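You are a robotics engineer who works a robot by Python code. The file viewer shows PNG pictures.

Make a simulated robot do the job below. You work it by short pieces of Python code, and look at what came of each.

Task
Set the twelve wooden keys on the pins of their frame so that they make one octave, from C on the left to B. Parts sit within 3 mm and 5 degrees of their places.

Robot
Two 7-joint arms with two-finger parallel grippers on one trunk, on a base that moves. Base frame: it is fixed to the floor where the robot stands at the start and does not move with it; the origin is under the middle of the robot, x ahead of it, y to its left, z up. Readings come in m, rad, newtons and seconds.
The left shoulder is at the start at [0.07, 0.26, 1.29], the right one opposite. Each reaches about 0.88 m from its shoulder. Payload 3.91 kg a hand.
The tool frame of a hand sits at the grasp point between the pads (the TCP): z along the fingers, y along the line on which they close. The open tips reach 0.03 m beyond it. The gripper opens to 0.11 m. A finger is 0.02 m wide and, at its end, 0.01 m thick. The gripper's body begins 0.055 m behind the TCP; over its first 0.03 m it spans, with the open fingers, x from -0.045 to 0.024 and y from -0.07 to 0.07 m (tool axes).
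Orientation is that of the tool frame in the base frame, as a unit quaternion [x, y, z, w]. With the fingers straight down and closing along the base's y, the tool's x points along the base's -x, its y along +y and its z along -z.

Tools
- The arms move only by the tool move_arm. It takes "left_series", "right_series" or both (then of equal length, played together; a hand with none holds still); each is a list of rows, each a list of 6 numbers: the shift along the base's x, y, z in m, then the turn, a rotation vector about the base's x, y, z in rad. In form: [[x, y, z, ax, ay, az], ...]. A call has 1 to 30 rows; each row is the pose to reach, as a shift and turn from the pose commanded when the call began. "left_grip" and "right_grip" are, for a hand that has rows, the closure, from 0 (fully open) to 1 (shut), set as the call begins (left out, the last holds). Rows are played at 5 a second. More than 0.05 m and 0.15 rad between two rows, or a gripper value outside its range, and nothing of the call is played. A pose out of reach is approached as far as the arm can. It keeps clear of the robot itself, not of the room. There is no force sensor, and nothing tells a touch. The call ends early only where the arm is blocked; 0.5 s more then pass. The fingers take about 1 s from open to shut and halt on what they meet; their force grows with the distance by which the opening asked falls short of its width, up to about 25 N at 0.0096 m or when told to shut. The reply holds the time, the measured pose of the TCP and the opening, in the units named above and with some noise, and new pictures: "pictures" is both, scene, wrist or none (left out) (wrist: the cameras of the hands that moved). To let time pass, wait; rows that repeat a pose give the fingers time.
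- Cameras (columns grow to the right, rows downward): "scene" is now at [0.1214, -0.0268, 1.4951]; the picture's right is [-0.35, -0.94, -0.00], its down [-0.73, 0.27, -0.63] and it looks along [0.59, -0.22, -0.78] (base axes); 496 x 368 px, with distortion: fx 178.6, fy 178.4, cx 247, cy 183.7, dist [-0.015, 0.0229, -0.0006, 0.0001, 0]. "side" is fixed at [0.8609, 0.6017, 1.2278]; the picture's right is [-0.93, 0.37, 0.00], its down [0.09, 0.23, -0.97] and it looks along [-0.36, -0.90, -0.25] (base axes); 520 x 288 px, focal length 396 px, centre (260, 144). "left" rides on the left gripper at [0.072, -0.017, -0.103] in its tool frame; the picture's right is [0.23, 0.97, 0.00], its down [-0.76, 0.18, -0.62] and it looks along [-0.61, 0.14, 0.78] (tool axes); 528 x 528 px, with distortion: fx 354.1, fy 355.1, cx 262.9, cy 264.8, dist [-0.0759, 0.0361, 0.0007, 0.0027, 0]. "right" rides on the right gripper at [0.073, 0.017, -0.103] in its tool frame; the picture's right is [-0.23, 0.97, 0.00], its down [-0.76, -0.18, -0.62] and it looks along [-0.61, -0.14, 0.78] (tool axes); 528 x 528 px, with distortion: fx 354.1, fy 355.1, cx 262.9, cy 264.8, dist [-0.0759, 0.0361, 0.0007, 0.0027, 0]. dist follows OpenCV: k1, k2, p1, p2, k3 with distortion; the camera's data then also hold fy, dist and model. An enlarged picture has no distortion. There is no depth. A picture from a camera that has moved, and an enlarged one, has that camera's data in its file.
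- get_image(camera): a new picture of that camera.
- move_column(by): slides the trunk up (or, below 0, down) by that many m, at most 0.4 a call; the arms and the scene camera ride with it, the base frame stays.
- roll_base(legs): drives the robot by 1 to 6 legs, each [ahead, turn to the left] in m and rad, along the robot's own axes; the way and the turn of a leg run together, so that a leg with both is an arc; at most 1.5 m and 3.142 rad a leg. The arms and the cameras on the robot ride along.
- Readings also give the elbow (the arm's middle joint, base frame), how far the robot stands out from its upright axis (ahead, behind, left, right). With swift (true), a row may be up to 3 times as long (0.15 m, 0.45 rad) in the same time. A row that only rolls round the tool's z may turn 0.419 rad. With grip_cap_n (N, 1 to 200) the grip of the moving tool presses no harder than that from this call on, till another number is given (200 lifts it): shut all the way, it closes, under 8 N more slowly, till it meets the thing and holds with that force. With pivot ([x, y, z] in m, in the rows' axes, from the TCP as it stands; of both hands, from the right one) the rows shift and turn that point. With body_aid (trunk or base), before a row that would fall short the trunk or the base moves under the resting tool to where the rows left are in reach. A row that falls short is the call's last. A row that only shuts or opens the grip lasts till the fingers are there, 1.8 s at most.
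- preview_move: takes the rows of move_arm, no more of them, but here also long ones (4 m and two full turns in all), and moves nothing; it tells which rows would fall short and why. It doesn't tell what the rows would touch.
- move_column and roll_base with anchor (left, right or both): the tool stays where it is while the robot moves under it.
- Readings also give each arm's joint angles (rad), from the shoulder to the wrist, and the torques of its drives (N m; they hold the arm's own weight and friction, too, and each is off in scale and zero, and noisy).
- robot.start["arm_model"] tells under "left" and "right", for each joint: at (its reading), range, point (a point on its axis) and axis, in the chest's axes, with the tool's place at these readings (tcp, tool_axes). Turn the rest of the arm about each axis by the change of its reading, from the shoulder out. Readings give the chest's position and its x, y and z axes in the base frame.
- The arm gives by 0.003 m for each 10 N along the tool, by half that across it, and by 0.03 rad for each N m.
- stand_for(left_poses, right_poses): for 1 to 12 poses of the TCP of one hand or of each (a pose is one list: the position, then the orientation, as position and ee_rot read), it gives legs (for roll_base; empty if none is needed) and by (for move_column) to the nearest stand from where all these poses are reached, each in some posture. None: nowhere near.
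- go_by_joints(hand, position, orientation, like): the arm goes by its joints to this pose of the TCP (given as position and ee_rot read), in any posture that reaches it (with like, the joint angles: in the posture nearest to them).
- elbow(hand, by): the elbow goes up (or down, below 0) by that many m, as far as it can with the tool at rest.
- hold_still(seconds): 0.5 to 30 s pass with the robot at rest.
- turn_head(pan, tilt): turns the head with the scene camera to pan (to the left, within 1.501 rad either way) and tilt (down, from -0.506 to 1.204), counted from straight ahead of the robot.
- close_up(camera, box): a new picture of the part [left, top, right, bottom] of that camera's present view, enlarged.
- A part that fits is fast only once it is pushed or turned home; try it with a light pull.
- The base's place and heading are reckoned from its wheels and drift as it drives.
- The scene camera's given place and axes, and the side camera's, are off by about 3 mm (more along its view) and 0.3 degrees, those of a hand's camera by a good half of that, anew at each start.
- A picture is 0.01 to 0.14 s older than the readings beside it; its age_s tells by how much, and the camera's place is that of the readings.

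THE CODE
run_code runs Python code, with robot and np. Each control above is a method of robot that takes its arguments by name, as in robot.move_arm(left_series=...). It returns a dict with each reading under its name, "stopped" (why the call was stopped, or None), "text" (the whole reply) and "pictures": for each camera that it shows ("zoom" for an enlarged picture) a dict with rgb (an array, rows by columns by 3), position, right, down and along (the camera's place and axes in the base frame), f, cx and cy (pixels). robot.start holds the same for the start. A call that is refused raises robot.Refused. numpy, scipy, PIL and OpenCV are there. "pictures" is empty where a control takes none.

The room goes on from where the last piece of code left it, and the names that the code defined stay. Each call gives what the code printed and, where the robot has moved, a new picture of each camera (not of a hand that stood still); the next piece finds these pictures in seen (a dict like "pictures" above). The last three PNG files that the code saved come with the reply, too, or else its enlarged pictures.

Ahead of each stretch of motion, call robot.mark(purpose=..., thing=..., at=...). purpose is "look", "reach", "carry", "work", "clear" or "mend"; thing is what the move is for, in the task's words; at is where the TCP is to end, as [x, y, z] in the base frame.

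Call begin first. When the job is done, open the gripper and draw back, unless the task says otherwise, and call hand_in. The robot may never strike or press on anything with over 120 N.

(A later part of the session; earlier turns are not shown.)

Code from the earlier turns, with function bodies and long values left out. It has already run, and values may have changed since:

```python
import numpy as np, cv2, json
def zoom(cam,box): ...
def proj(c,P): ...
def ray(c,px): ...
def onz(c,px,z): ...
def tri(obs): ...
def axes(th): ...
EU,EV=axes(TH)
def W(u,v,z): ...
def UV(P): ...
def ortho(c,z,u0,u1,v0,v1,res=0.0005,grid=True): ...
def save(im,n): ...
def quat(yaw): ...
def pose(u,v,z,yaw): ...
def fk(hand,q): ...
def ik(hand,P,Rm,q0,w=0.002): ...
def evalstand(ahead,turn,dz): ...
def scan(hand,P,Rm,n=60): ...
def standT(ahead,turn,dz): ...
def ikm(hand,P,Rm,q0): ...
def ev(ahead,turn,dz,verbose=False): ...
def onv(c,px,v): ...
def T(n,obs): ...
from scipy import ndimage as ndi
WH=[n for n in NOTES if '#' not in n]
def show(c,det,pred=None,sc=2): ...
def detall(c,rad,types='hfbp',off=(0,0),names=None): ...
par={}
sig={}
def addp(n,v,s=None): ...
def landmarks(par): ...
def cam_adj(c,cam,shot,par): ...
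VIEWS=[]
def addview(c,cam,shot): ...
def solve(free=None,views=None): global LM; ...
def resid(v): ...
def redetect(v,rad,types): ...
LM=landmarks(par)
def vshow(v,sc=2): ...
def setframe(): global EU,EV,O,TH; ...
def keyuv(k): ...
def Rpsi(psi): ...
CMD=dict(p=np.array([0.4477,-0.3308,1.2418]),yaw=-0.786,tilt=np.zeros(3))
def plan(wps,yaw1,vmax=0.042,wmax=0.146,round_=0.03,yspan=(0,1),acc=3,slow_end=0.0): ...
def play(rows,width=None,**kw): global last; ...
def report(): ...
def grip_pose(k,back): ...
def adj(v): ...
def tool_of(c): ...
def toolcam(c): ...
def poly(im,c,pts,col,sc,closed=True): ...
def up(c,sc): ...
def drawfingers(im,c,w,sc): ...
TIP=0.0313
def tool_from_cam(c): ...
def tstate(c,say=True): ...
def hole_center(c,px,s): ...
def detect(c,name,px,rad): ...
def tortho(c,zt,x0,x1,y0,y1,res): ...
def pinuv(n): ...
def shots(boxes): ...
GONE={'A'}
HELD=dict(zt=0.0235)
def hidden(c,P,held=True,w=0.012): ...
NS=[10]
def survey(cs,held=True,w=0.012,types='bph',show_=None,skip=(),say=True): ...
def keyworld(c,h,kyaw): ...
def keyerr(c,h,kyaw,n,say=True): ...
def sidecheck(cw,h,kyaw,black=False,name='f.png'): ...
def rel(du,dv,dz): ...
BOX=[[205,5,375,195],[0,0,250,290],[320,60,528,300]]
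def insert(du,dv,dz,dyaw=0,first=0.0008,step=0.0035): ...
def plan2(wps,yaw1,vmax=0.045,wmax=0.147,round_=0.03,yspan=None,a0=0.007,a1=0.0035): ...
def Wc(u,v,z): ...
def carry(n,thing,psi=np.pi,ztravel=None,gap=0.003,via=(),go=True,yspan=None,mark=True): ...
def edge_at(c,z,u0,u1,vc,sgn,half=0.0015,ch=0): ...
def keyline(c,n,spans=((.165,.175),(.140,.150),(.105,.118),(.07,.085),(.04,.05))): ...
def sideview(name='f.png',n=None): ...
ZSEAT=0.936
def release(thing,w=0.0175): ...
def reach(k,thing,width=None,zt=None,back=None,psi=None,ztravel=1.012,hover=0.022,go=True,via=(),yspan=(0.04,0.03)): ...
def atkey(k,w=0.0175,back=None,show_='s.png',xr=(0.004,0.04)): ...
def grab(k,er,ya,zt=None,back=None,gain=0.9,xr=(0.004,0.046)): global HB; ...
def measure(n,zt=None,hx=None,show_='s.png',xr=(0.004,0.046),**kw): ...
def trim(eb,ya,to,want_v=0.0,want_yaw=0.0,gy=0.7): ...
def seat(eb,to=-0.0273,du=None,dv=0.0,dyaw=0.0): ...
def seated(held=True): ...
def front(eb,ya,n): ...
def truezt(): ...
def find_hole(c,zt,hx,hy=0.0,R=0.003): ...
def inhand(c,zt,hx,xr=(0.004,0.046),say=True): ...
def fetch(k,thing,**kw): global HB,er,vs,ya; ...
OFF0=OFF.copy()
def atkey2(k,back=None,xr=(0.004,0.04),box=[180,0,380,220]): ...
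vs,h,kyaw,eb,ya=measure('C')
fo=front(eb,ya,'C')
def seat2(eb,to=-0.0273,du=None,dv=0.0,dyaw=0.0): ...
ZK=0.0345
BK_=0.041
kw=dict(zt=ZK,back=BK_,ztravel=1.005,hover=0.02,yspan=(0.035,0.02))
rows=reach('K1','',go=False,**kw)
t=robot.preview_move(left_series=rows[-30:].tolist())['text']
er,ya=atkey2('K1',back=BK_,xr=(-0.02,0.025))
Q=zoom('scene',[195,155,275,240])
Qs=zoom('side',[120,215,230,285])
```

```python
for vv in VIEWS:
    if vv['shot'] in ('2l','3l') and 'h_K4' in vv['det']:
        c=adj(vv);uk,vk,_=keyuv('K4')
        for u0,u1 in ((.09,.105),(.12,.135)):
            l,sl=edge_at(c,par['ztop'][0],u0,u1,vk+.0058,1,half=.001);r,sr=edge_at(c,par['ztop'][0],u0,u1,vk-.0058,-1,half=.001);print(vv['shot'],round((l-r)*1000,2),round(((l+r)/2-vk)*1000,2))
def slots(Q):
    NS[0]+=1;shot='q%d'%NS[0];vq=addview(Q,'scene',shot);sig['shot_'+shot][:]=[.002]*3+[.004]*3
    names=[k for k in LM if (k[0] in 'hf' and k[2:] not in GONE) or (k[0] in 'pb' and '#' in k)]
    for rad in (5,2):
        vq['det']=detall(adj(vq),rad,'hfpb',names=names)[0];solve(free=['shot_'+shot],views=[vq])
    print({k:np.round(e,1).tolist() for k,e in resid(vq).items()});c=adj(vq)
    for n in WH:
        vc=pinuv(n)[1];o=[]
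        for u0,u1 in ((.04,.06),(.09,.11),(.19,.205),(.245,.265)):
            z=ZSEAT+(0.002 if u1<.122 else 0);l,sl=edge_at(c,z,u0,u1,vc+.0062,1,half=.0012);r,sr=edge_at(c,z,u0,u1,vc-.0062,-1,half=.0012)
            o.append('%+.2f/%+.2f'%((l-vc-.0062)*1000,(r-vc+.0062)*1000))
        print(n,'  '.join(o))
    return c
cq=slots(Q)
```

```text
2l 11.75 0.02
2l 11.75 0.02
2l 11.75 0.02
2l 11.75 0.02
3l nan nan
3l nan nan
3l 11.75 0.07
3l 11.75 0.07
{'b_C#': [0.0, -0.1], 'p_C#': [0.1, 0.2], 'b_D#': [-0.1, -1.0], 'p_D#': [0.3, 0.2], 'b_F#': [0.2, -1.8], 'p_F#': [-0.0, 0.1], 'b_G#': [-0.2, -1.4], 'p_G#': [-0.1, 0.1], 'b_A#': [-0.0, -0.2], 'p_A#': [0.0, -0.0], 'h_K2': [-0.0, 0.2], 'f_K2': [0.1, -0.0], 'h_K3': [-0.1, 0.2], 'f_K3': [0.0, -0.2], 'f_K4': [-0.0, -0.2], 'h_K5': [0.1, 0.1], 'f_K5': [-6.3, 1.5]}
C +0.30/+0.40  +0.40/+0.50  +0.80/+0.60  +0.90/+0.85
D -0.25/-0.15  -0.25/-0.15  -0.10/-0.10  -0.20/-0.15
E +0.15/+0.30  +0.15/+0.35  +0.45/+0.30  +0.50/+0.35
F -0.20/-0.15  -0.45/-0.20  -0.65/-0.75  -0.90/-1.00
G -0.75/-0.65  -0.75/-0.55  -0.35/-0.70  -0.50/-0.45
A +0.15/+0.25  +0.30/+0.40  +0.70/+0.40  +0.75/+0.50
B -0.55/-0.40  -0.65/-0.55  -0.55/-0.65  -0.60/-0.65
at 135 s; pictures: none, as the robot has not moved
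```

```python
KW=[0.0117]
def inhand(c,zt,hx,xr=(-0.02,0.025),say=True):
    h,size=find_hole(c,zt,hx);kw=KW[0]
    im,xs,ys=tortho(c,zt,h[0]+xr[0],h[0]+xr[1],-.012,.012,0.0001)
    g=ndi.gaussian_filter(im[...,0].astype(float),(8,1.5));gd=np.gradient(g,axis=1);E=[]
    for sgn in (-1,1):
        pts=[]
        for r in range(5,len(xs)-5,5):
            if sgn<0 or np.isnan(E[0][0][0]): yc,hw=h[1]-sgn*kw/2,.0008
            else: yc,hw=np.polyval(E[0][0],xs[r]-h[0])-kw,.0005
            idx=np.where(np.abs(ys-yc)<hw)[0]
            if len(idx)==0 or im[max(r-20,0),idx].min()==0: continue
            w=sgn*gd[r,idx];j=w.argmax()
            if 0<j<len(idx)-1 and w[j]>0.7: pts.append((xs[r]-h[0],ys[idx[j]]+0.0001*0.5*(w[j-1]-w[j+1])/(w[j-1]-2*w[j]+w[j+1])))
        if len(pts)<12: E.append((np.array([np.nan,np.nan]),np.nan,0));continue
        pts=np.array(pts);k=np.ones(len(pts),bool)
        for it in range(4):
            pf=np.polyfit(pts[k,0],pts[k,1],1);rs=pts[:,1]-np.polyval(pf,pts[:,0]);k=np.abs(rs)<max(2.0*rs[k].std(),3e-5)
        E.append((pf,rs[k].std(),k.sum()))
    good=abs(E[0][0][0]-E[1][0][0])<0.002
    b=0 if (np.isnan(E[1][1]) or E[0][1]<=E[1][1]) else 1
    yaw=(E[0][0][0]+E[1][0][0])/2 if good else E[b][0][0]
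    yc=(E[0][0][1]+E[1][0][1])/2 if good else E[b][0][1]+(kw/2 if b else -kw/2)
    if say: print('hole',np.round(h*1000,2),np.round(size,2),'centre y %.2f width %.2f slopes(mrad) R %.1f L %.1f'%(yc*1000,(E[0][0][1]-E[1][0][1])*1000,E[0][0][0]*1000,E[1][0][0]*1000),'rms',np.round([E[0][1]*1000,E[1][1]*1000],2),E[0][2],E[1][2])
    return h,yaw,yc,E[0][0][1]-E[1][0][1]
XK=(-0.02,0.025);BOX[0]=[195,0,385,195]
er,ya=atkey2('K1',back=BK_,xr=XK,box=[200,0,370,170])
c=grab('K1',er,0.0,zt=ZK,back=BK_,xr=XK)
Qs=zoom('side',[150,220,215,270]);cs_=cam_adj(Qs,'side','s',par);im=(255*(up(Qs,2)/255.)**0.6).astype(np.uint8)
u,v,a=grip_pose('K1',BK_)
for z in (0,0.0032): poly(im,cs_,[W(u-.015,v+.0152,par['ztop'][0]+z),W(u+.015,v+.0152,par['ztop'][0]+z)],(0,255,0),2,False)
save(np.hstack([up(c,576/528),im]),'f.png')
```

```text
tool [223.7131 246.632  963.0096]
hole [41.14 -0.73 54.84] [5.45 4.45] centre y -0.72 width 11.72 slopes(mrad) R 1.6 L 1.6 rms [0.   0.01] 88 86
expected [43.01 -0.31 54.84] to go (u,v) mm -0.22 -0.79 tool above key top 54.77 yaw to go -1.1
t 136.1 cmd uvz [223.4 244.6 942.8] psi 360.07 | meas-cmd [-0.   0.2  0.8] rot(mrad) [ 2.   0.3 -0.7] w 0.0175 q [ 1.69  1.21 -2.04  1.76 -1.21 -0.03  2.6 ]
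t 136.9 cmd uvz [223.4 244.6 942.8] psi 360.07 | meas-cmd [0.2 0.3 0.6] rot(mrad) [ 2.   0.3 -0.7] w 0.0101 q [ 1.69  1.21 -2.04  1.76 -1.21 -0.03  2.6 ]
hole [40.42  0.2  34.5 ] [5.45 4.5 ] centre y 0.20 width 11.73 slopes(mrad) R 0.9 L 1.2 rms [0. 0.] 89 84
at 137 s; pictures: scene, left, side, f.png
```

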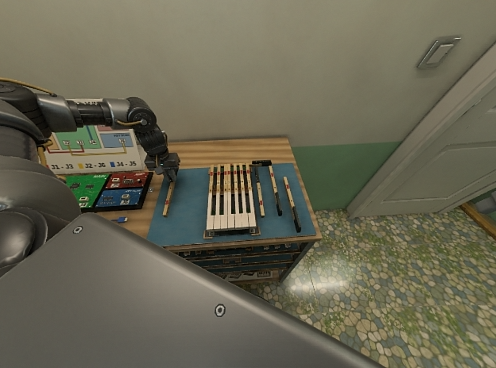

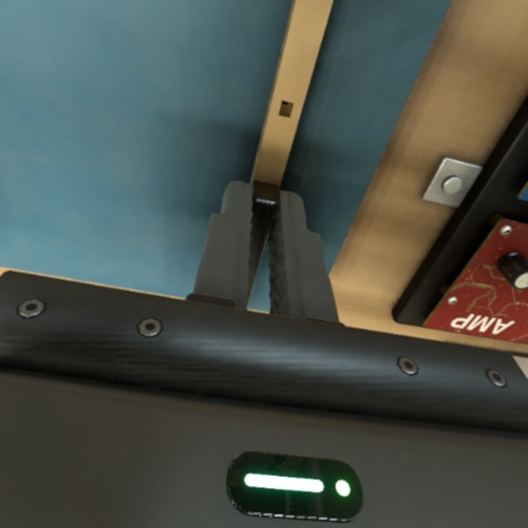

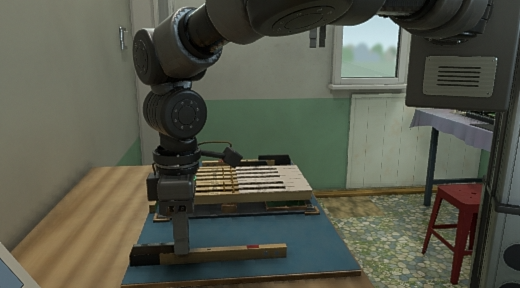

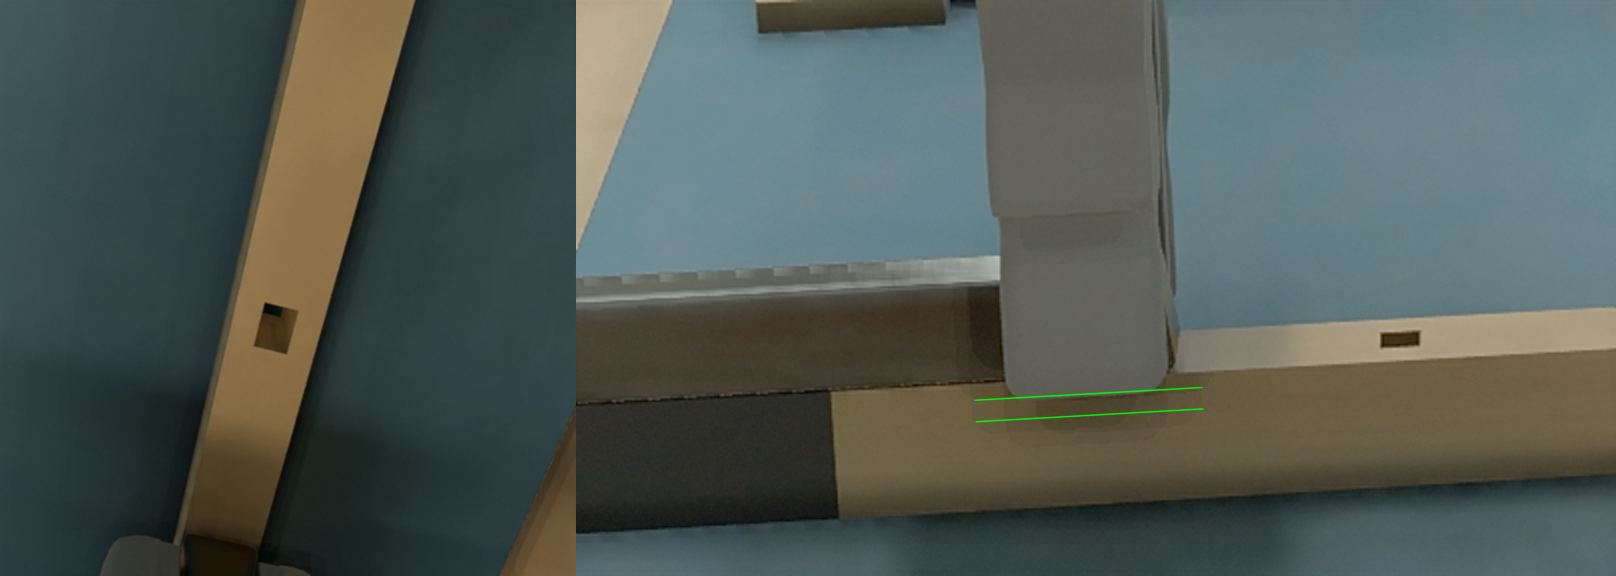

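```python
robot.mark(purpose='carry',thing='black key C#',at=Wc(0.110,0.0614,0.9705).round(4).tolist())
play(plan2([rel(0,0,0.02)],CMD['yaw'],a0=0.004,a1=0.005))
c=zoom('left',BOX[0]);HB=inhand(c,ZK,BK_)
Qs=zoom('side',[120,205,300,280]);save(up(Qs,3),'f.png')
rows=carry('C#','',go=False,psi=np.pi+HB[1]-0.001,yspan=(0.04,0.02));print(len(rows),np.abs(np.diff(rows,axis=0)).max(0))
print(np.round(np.c_[UV(CMD['p']+rows[:,:3])*1000,np.rad2deg(rows[:,5])],0).tolist())
```

```text
t 138.4 cmd uvz [223.4 244.6 962.8] psi 360.07 | meas-cmd [-0.2  0.8 -0.8] rot(mrad) [ 2.3 -1.7 -0.7] w 0.0101 q [ 1.74  1.22 -2.05  1.78 -1.25 -0.01  2.62]
hole [40.45  0.15 34.5 ] [5.5 4.5] centre y 0.18 width 11.70 slopes(mrad) R 0.7 L 0.6 rms [0. 0.] 88 80
29 [0.0079 0.0072 0.0184 0.     0.     0.1466]
[[223.0, 245.0, 966.0, 0.0], [223.0, 245.0, 976.0, 0.0], [223.0, 245.0, 991.0, 0.0], [223.0, 243.0, 1009.0, -6.0], [220.0, 239.0, 1019.0, -14.0], [215.0, 231.0, 1025.0, -23.0], [210.0, 223.0, 1027.0, -31.0], [204.0, 214.0, 1027.0, -39.0], [199.0, 204.0, 1027.0, -48.0], [193.0, 195.0, 1027.0, -56.0], [188.0, 186.0, 1027.0, -65.0], [182.0, 177.0, 1027.0, -73.0], [177.0, 168.0, 1028.0, -81.0], [171.0, 159.0, 1028.0, -90.0], [166.0, 150.0, 1028.0, -98.0], [160.0, 141.0, 1028.0, -107.0], [155.0, 132.0, 1028.0, -115.0], [149.0, 123.0, 1028.0, -123.0], [144.0, 114.0, 1028.0, -132.0], [138.0, 105.0, 1028.0, -140.0], [132.0, 96.0, 1028.0, -149.0], [127.0, 87.0, 1028.0, -157.0], [121.0, 78.0, 1028.0, -165.0], [116.0, 69.0, 1026.0, -174.0], [112.0, 62.0, 1018.0, -179.0], [111.0, 61.0, 1010.0, -180.0], [111.0, 61.0, 1006.0, -180.0], [111.0, 61.0, 1003.0, -180.0], [111.0, 61.0, 1002.0, -180.0]]
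at 138 s; pictures: scene, left, side, f.png
```

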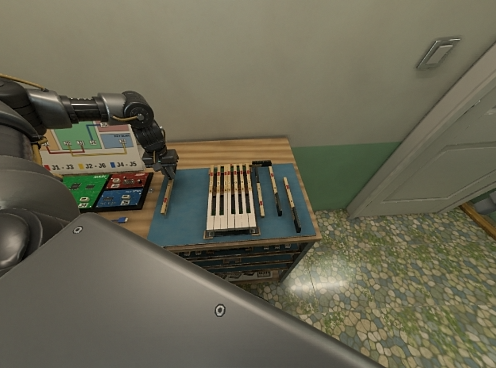

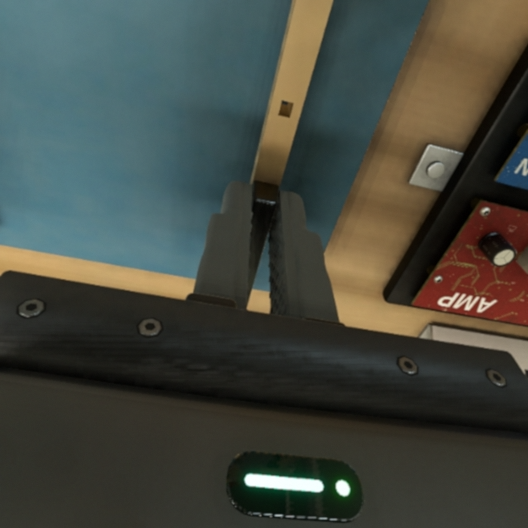

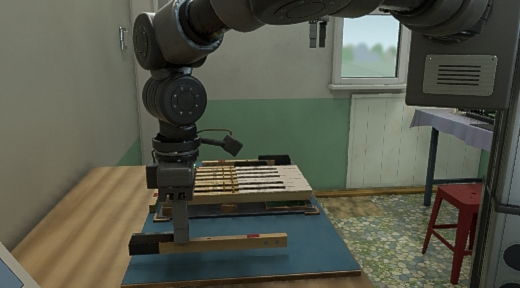

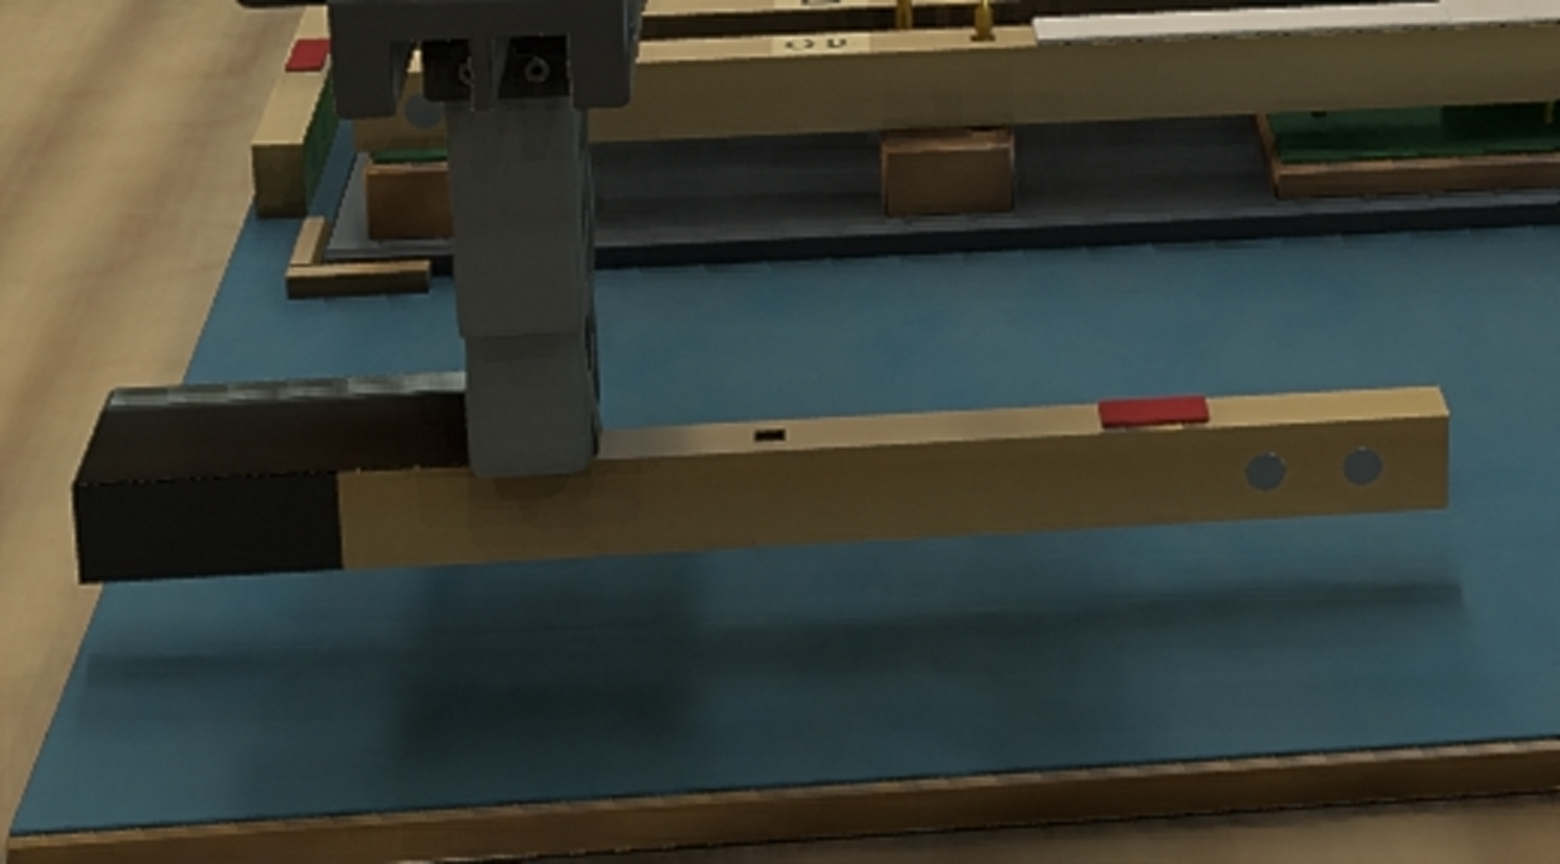

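```python
OFF=np.array([-0.0004,0.0011,-0.0003])
carry('C#','black key C#',psi=np.pi+HB[1]-0.001,yspan=(0.04,0.02),mark=False)
def hidden(c,P,held=True,w=0.012):
    p,Rt=tool_from_cam(c);o=toolcam(c)['position'];Q=Rt.T@(P-p)
    S=o+(Q-o)*np.linspace(0.3,0.995,300)[:,None];x,y,z=S.T;m=.0015
    hit=(np.abs(x)<.01+m)&(np.abs(y)>w/2-m)&(np.abs(y)<w/2+np.where(z>.006,.011,.016)+m)&(z<TIP+m)
    hit|=(x<.027)&(z<-.053)
    if held: hit|=(np.abs(y)<.0059+m)&(z>HELD['zt']-np.where(x<.014,.013,0))&(z<HELD['zt']+.019+m)
    return hit.any()
BOX[1]=[60,0,290,230];BOX[2]=[300,20,528,250]
vs,h,kyaw,eb,ya=measure('C#',xr=XK,w=0.0101)
sidecheck(adj(vs[0]),h,kyaw,black=True)
```

```text
t 144.5 cmd uvz [ 111.    60.4 1001.7] psi 179.98 | meas-cmd [-0.1 -0.6  0.1] rot(mrad) [1.7 2.3 6.8] w 0.0101 q [ 1.84  0.79 -2.07  2.21 -1.21 -0.02  0.3 ]
n 12 res mm b_C:0.08 b_D:0.06 b_D#:0.03 b_E:0.03 b_F:0.08 b_C:0.04 b_D#:0.03 b_E:0.04 b_F:0.08 b_F#:0.05 b_G#:0.12 b_A:0.15
tool uvz [ 110.98   61.17 1001.53] seen-cmd [-0.03  0.75 -0.13] rot(mrad) [2.1 3.4 6.8]
hole [40.42  0.1  34.5 ] [5.45 4.4 ] centre y 0.12 width 11.68 slopes(mrad) R -0.1 L -0.5 rms [0.01 0.01] 89 89
hole bottom - pin tip (u,v,z mm) [0.17 0.04 3.64] key yaw 6.7 mrad, front off -0.61 mm, pitch(tail up) -3.4 roll 2.1
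at 145 s; pictures: scene, left, side, s.png, f.png
```

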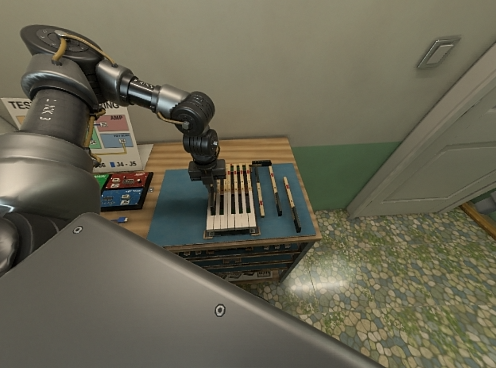

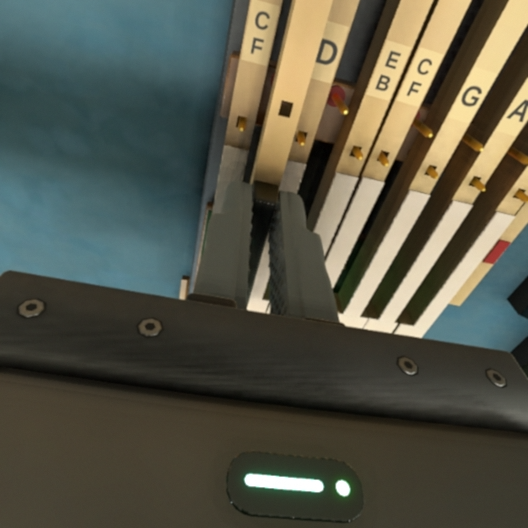

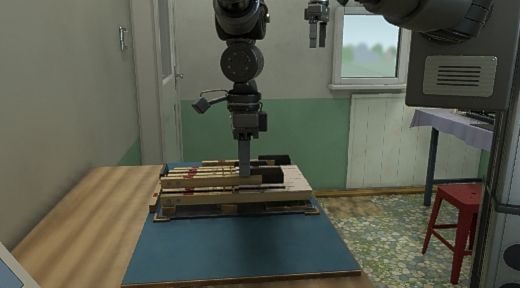

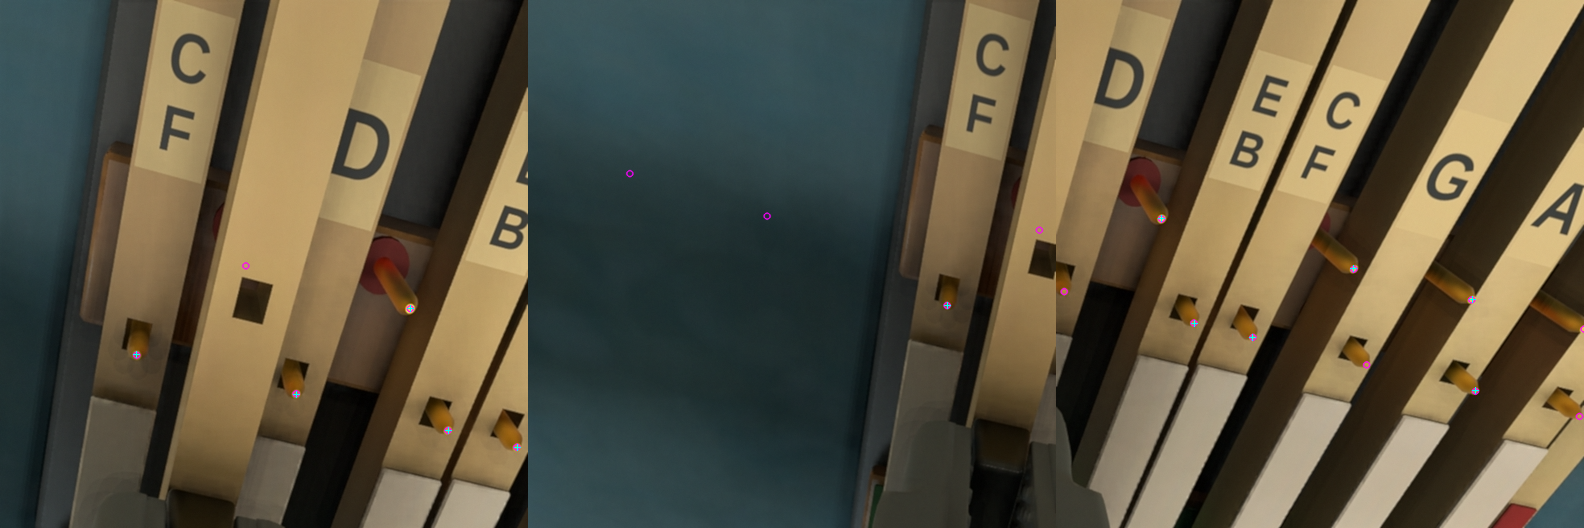

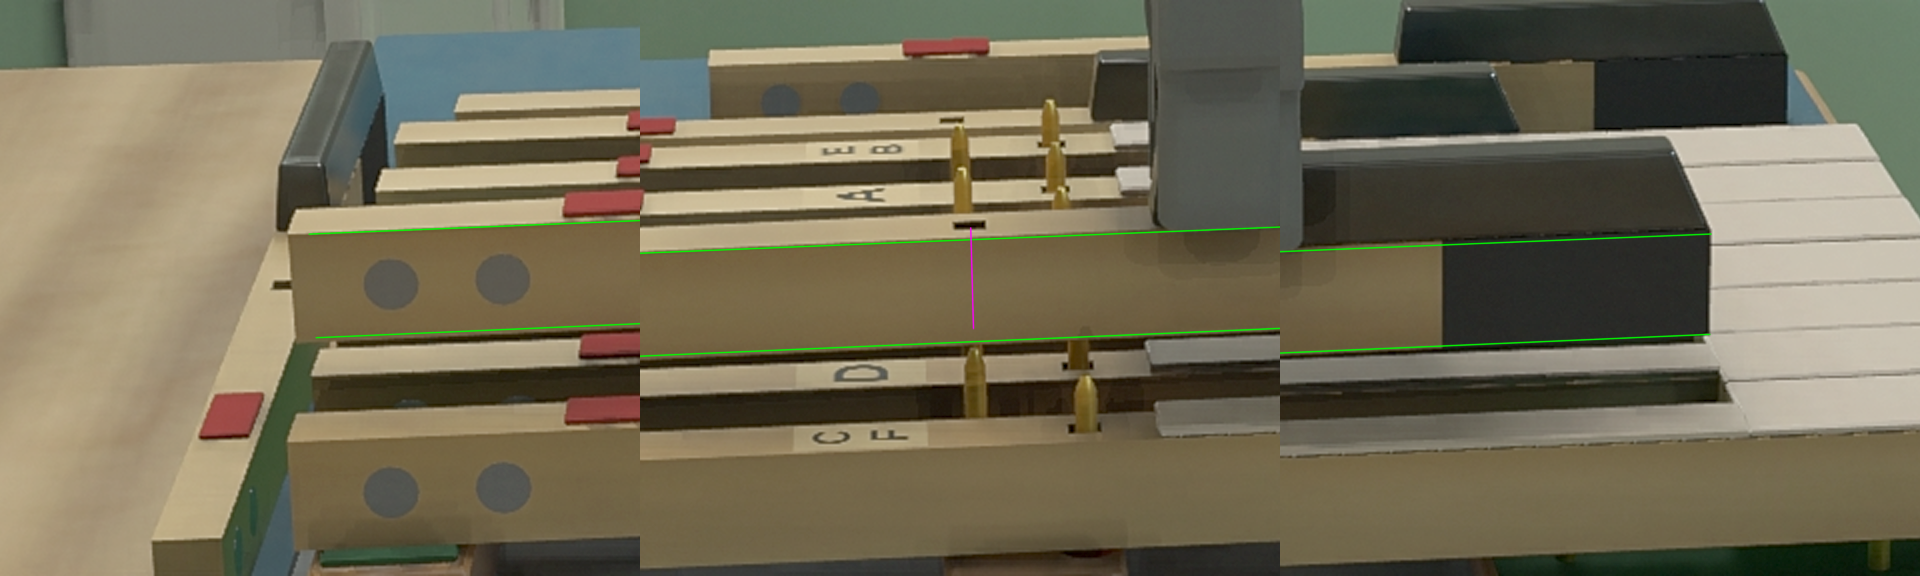

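```python
def stage1(n,eb,ya,want_v=0.0,want_yaw=0.0,gy=0.7,w=0.0101,gv=0.8):
    dy=(want_yaw-ya)*gy if abs(want_yaw-ya)>0.0025 else 0.0
    play(insert((0.0002-eb[0])*0.8,(want_v-eb[1])*gv-dy*HB[0][0],eb[2]+0.0052,dy,first=0.0012))
    return measure(n,xr=XK,w=w)
vs,h,kyaw,eb,ya=stage1('C#',eb,ya,want_v=0.0001)
```

```text
t 146.4 cmd uvz [111.   60.7 992.8] psi 179.71 | meas-cmd [-1.2  0.8  1.4] rot(mrad) [ 0.3 -2.  -0.7] w 0.0101 q [ 1.82  0.79 -2.08  2.2  -1.2  -0.05  0.28]
n 11 res mm b_C:0.02 b_D:0.01 b_D#:0.04 b_E:0.04 b_C:0.04 b_D:0.04 b_D#:0.03 b_E:0.04 b_F#:0.01 b_G#:0.13 b_A:0.11
tool uvz [110.91  62.33 992.47] seen-cmd [-0.13  1.68 -0.35] rot(mrad) [-0.4 -5.7  1.7]
hole [40.42  0.12 34.5 ] [5.45 4.45] centre y 0.12 width 11.67 slopes(mrad) R -1.6 L 0.0 rms [0.01 0.  ] 89 89
hole bottom - pin tip (u,v,z mm) [ 0.57  0.69 -5.05] key yaw -2.6 mrad, front off 0.94 mm, pitch(tail up) 5.7 roll -0.4
at 146 s; pictures: scene, left, side, s.png
```

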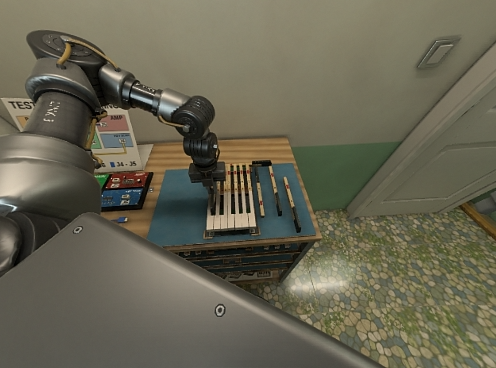

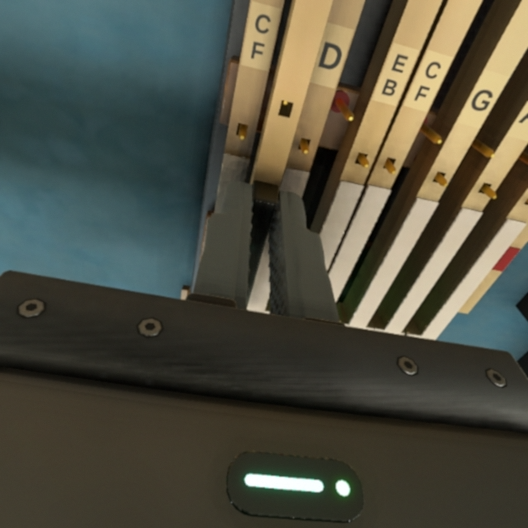

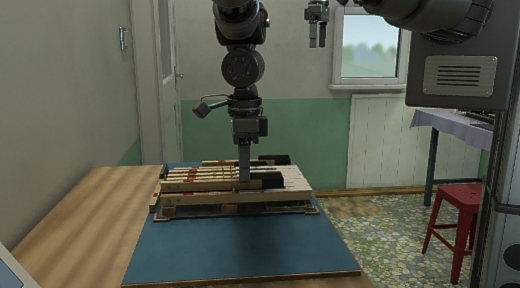

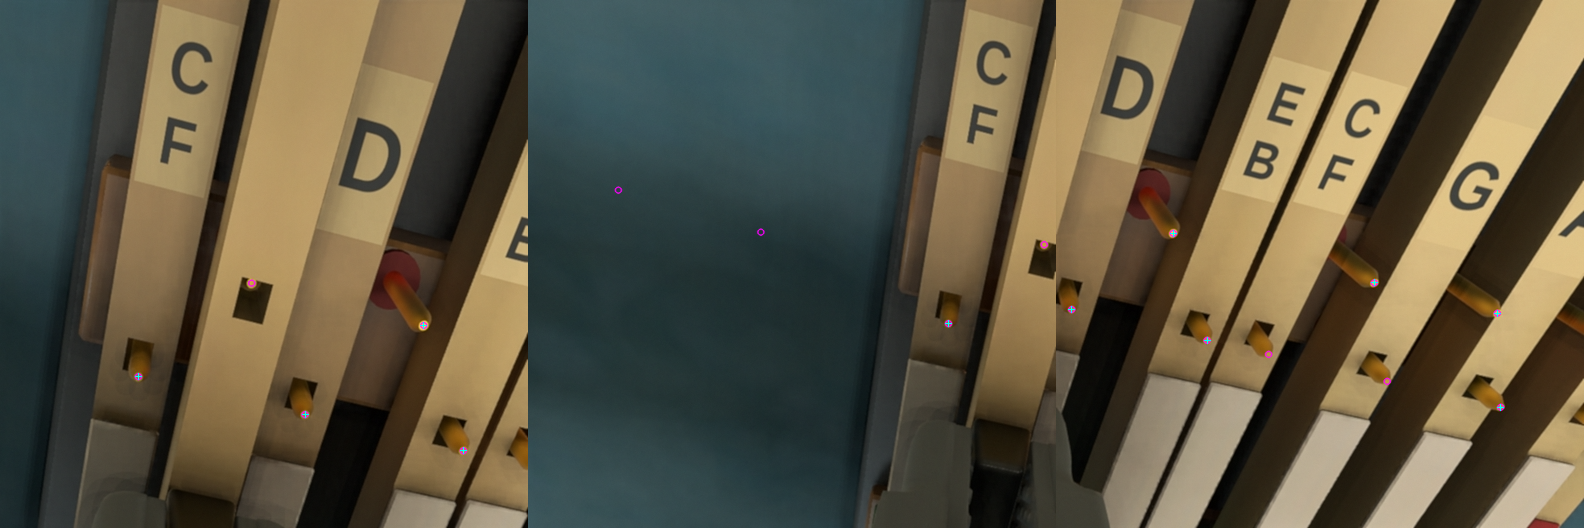

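```python
def seated():
    cs=shots(BOX);vs=survey(cs,say=False,w=0.0101);p,Rt,d,e=tstate(adj(vs[0]));print('wood top at %.1f'%((p[2]-HELD['zt'])*1000))
    Q=zoom('scene',[200,185,265,240])
    save(np.hstack([cs[0]['rgb'],up(Q,528/369)[:528]]),'g.png');sideview();return vs
seat2(eb,to=-0.0270,du=-0.0003,dv=-0.0007);vs=seated()
```

```text
t 148.7 cmd uvz [110.7  60.  970.9] psi 179.71 | meas-cmd [-0.2  1.   0.7] rot(mrad) [ 0.3 -2.   1.6] w 0.0101 q [ 1.78  0.77 -2.12  2.18 -1.16 -0.1   0.27]
tool uvz [109.85  61.43 970.69] seen-cmd [-0.88  1.48 -0.18] rot(mrad) [-0.9 -2.9  3.6]
wood top at 936.2
at 149 s; pictures: scene, left, side, g.png, f.png
```

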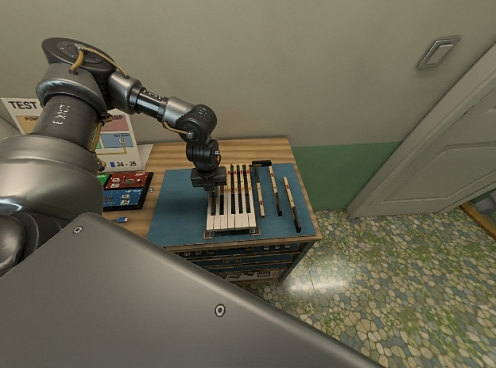

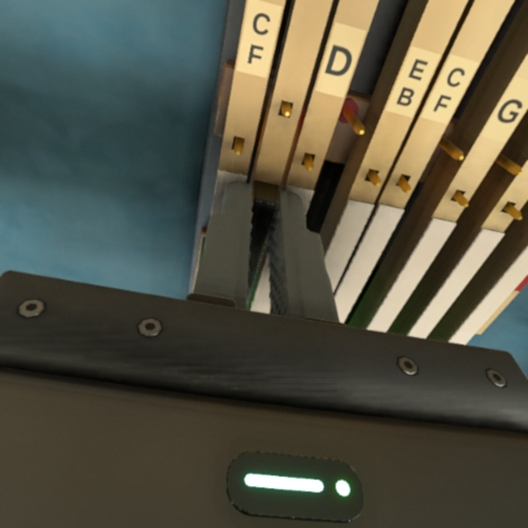

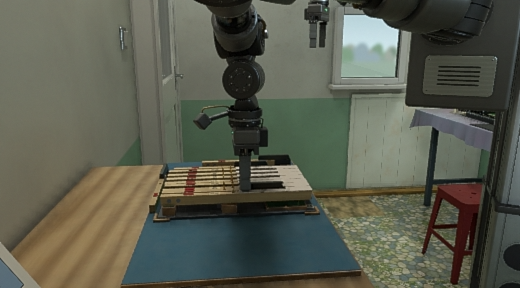

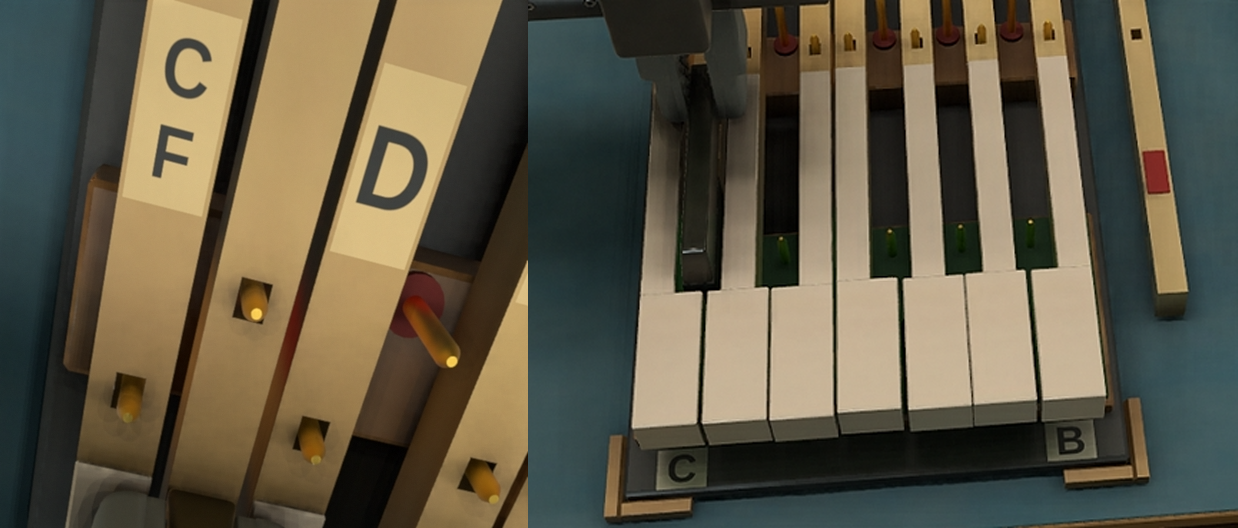

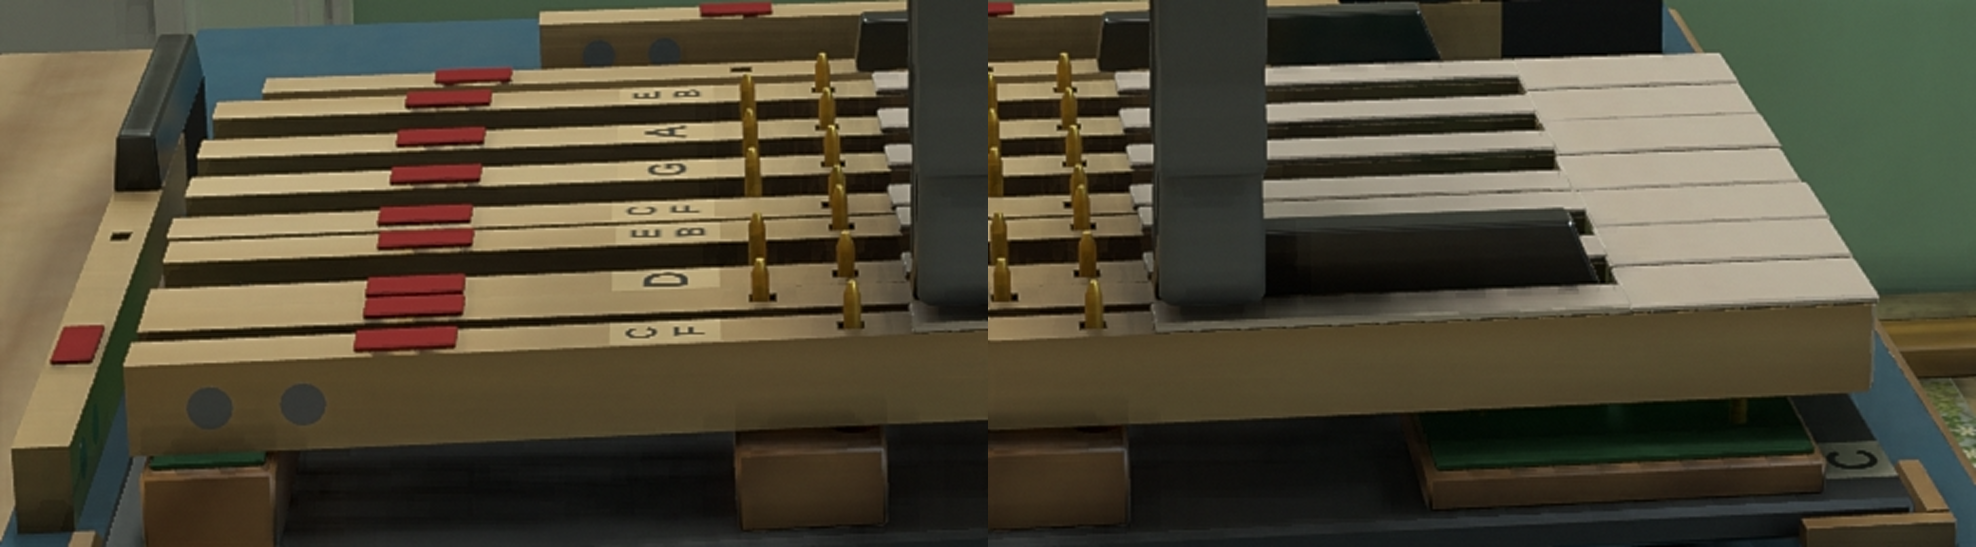

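```python
release('black key C#',0.017)
kw=dict(zt=ZK,back=BK_,ztravel=1.01,hover=0.02)
reach('K3','black key for D#',**kw)
def atkeyK(k):
    cs=shots([[200,0,370,170],[0,0,250,290],[300,20,528,300]])
    vs=survey(cs,held=False,w=0.017,skip=('h_'+k,));p,Rt,d,e=tstate(adj(vs[0]))
    Hm=Rt.T@(LM['h_'+k]-p);h,ky,yc,wd=inhand(cs[0],Hm[2],Hm[0],xr=XK);h[1]=yc
    er=Rt@h-Rt[:,0]*BK_-Rt[:,1]*0.0001;er[2]=par['ztop'][0]-p[2];ya=-(ky-0.0005)
    print('expected',np.round(Hm*1000,2),'to go (u,v) mm',round(er@EU*1000,2),round(er@EV*1000,2),'tool above key top %.2f'%(-er[2]*1000),'yaw to go %.1f'%(ya*1000))
    return er,ya
def zt_from_width(HBx,zt,true=0.01172): return (zt+0.1047)*true/HBx[3]-0.1047
def grabK(k,er,ya):
    global HB
    assert np.hypot(er[0],er[1])<0.004 and abs(ya)<0.012
    c=grab(k,er,ya if abs(ya)>0.004 else 0.0,zt=ZK,back=BK_,xr=XK)
    assert 0.009<last['left_grip_width']<0.0112 and abs(HB[1])<0.012
    z=zt_from_width(HB,ZK);print('grip height by width %.2f'%(z*1000))
    if np.isfinite(z) and abs(z-ZK)<0.002: HELD['zt']=(2*z+ZK)/3;HB=inhand(c,HELD['zt'],BK_)
er,ya=atkeyK('K3');grabK('K3',er,ya)
carry('D#','black key D#',psi=np.pi+HB[1]-0.002)
vs,h,kyaw,eb,ya=measure('D#',xr=XK,w=0.0101)
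```

```text
t 149.5 cmd uvz [110.7  60.  970.9] psi 179.71 | meas-cmd [-0.1  0.9  0.3] rot(mrad) [ 0.3 -2.   1.6] w 0.017 q [ 1.78  0.77 -2.12  2.18 -1.16 -0.1   0.27]
t 153.4 cmd uvz [ 110.5 -182.8  963. ] psi 180.01 | meas-cmd [-0.4  0.4 -0.2] rot(mrad) [ 0.3 -2.  -3.6] w 0.017 q [ 1.69  0.15 -2.02  1.55 -1.14  0.12  0.33]
n 1 res mm h_K2:0.01
tool uvz [ 110.19 -181.35  962.22] seen-cmd [-0.26  1.47 -0.81] rot(mrad) [ 1.  -3.5 -1.8]
hole [40.65  0.2  54.13] [5.45 4.4 ] centre y 0.18 width 11.68 slopes(mrad) R -2.6 L -2.1 rms [0. 0.] 89 89
expected [40.67  0.35 54.13] to go (u,v) mm -0.16 -0.03 tool above key top 53.99 yaw to go 2.8
t 154.9 cmd uvz [ 110.3 -182.9  943.5] psi 180.01 | meas-cmd [-0.2 -0.9  0.6] rot(mrad) [ 0.3 -2.  -3.6] w 0.017 q [ 1.65  0.14 -2.04  1.52 -1.12  0.1   0.32]
t 155.7 cmd uvz [ 110.3 -182.9  943.5] psi 180.01 | meas-cmd [-0.7  0.5  0.5] rot(mrad) [ 0.3 -2.  -3.6] w 0.01 q [ 1.66  0.14 -2.04  1.52 -1.12  0.1   0.32]
hole [41.05 -0.15 34.5 ] [5.4 4.4] centre y -0.17 width 11.59 slopes(mrad) R -2.7 L -2.2 rms [0. 0.] 88 88
grip height by width 36.07
hole [40.82 -0.05 35.54] [5.45 4.4 ] centre y -0.05 width 11.68 slopes(mrad) R -2.7 L -2.1 rms [0. 0.] 89 89
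t 159.9 cmd uvz [ 110.6   31.9 1002.7] psi 179.75 | meas-cmd [-0.  -0.7  0.5] rot(mrad) [ 0.3 -2.   1. ] w 0.01 q [ 1.84  0.71 -2.06  2.17 -1.2  -0.    0.34]
n 15 res mm b_C#:0.06 b_D:0.02 b_E:0.02 b_F:0.05 b_F#:0.01 b_G:0.06 b_C:0.05 b_C#:0.05 b_D:0.01 b_F:0.03 b_F#:0.03 b_G:0.09 b_G#:0.03 b_A#:0.05 b_B:0.06
tool uvz [ 110.65   32.98 1003.23] seen-cmd [0.02 1.1  0.54] rot(mrad) [ 0.3 -2.9  2.3]
hole [40.8  -0.   35.54] [5.45 4.4 ] centre y -0.03 width 11.64 slopes(mrad) R -2.2 L -1.4 rms [0.01 0.  ] 72 89
hole bottom - pin tip (u,v,z mm) [ 0.55 -0.09  4.56] key yaw -0.3 mrad, front off -0.06 mm, pitch(tail up) 2.9 roll 0.3
at 160 s; pictures: scene, left, side, s.png
```

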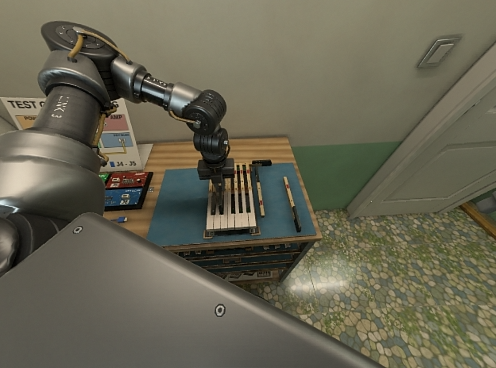

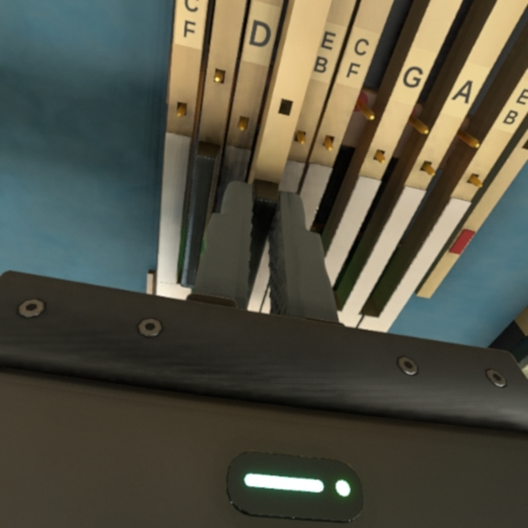

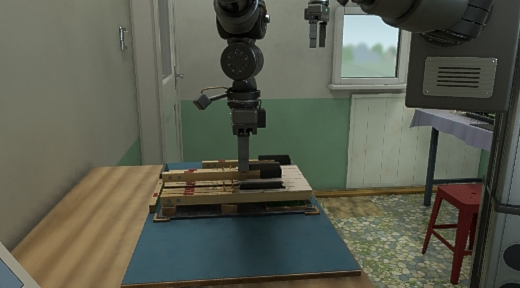

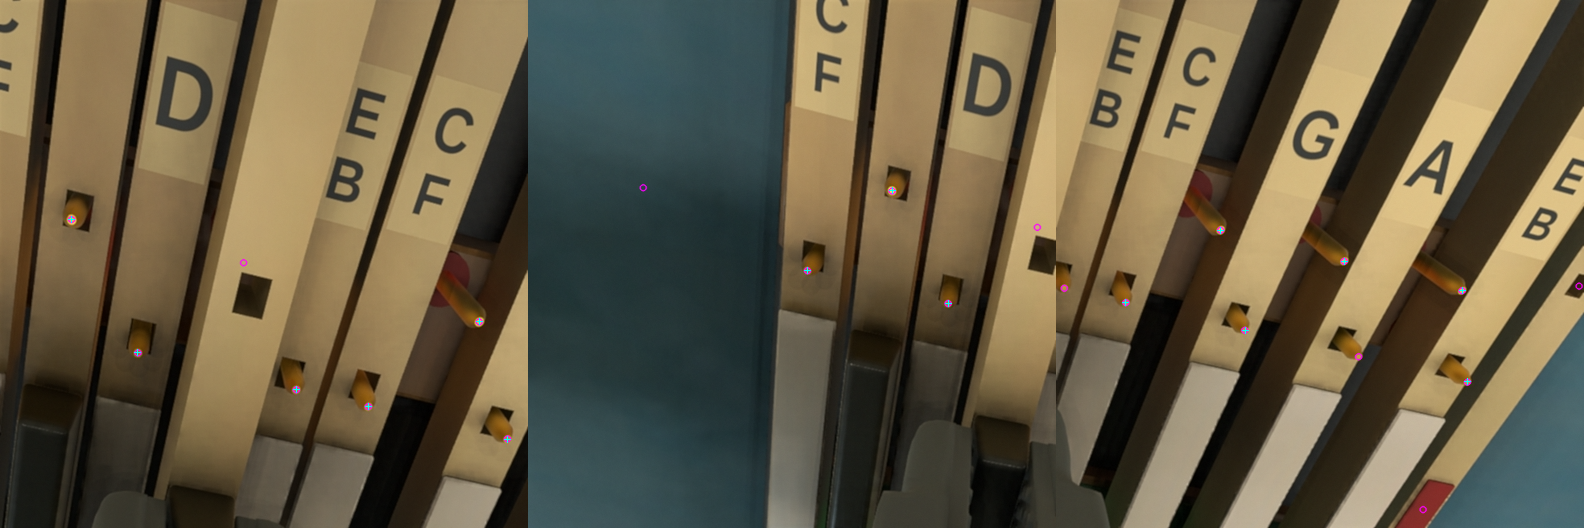

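```python
vs,h,kyaw,eb,ya=stage1('D#',eb,ya)
fo=front(eb,ya,'D#');dv=-(eb[1]+fo)/2
if abs(ya)<0.006 and abs(dv)<0.001:
    seat2(eb,to=-0.0270,du=(0.0002-eb[0])*.7,dv=dv*0.85);vs=seated()
```

```text
t 161.8 cmd uvz [110.4  31.9 992.9] psi 179.75 | meas-cmd [ 0.4 -1.2  0.1] rot(mrad) [ 0.3 -2.   1. ] w 0.01 q [ 1.81  0.71 -2.06  2.17 -1.2  -0.03  0.33]
n 16 res mm b_C#:0.02 b_D:0.04 b_E:0.03 b_F:0.01 b_F#:0.01 b_C:0.15 b_C#:0.07 b_D:0.07 b_E:0.03 b_F:0.06 b_F#:0.02 b_G:0.09 b_G#:0.02 b_A:0.05 b_A#:0.01 b_B:0.01
tool uvz [109.52  32.97 992.47] seen-cmd [-0.84  1.02 -0.47] rot(mrad) [ 1.  -3.7  1.9]
hole [40.8  -0.   35.54] [5.45 4.4 ] centre y -0.01 width 11.64 slopes(mrad) R -1.5 L -0.8 rms [0. 0.] 89 89
hole bottom - pin tip (u,v,z mm) [-0.55 -0.1  -6.18] key yaw -1.4 mrad, front off 0.04 mm, pitch(tail up) 3.7 roll 1.0
t 163.8 cmd uvz [110.9  32.  972.1] psi 179.75 | meas-cmd [-0.7 -0.5  1.5] rot(mrad) [ 2.3 -1.7  1. ] w 0.0099 q [ 1.76  0.7  -2.07  2.14 -1.18 -0.07  0.31]
tool uvz [110.35  32.61 972.14] seen-cmd [-0.53  0.64  0.03] rot(mrad) [ 0.2 -3.1  2.5]
wood top at 936.6
at 164 s; pictures: scene, left, side, s.png, g.png, f.png
```

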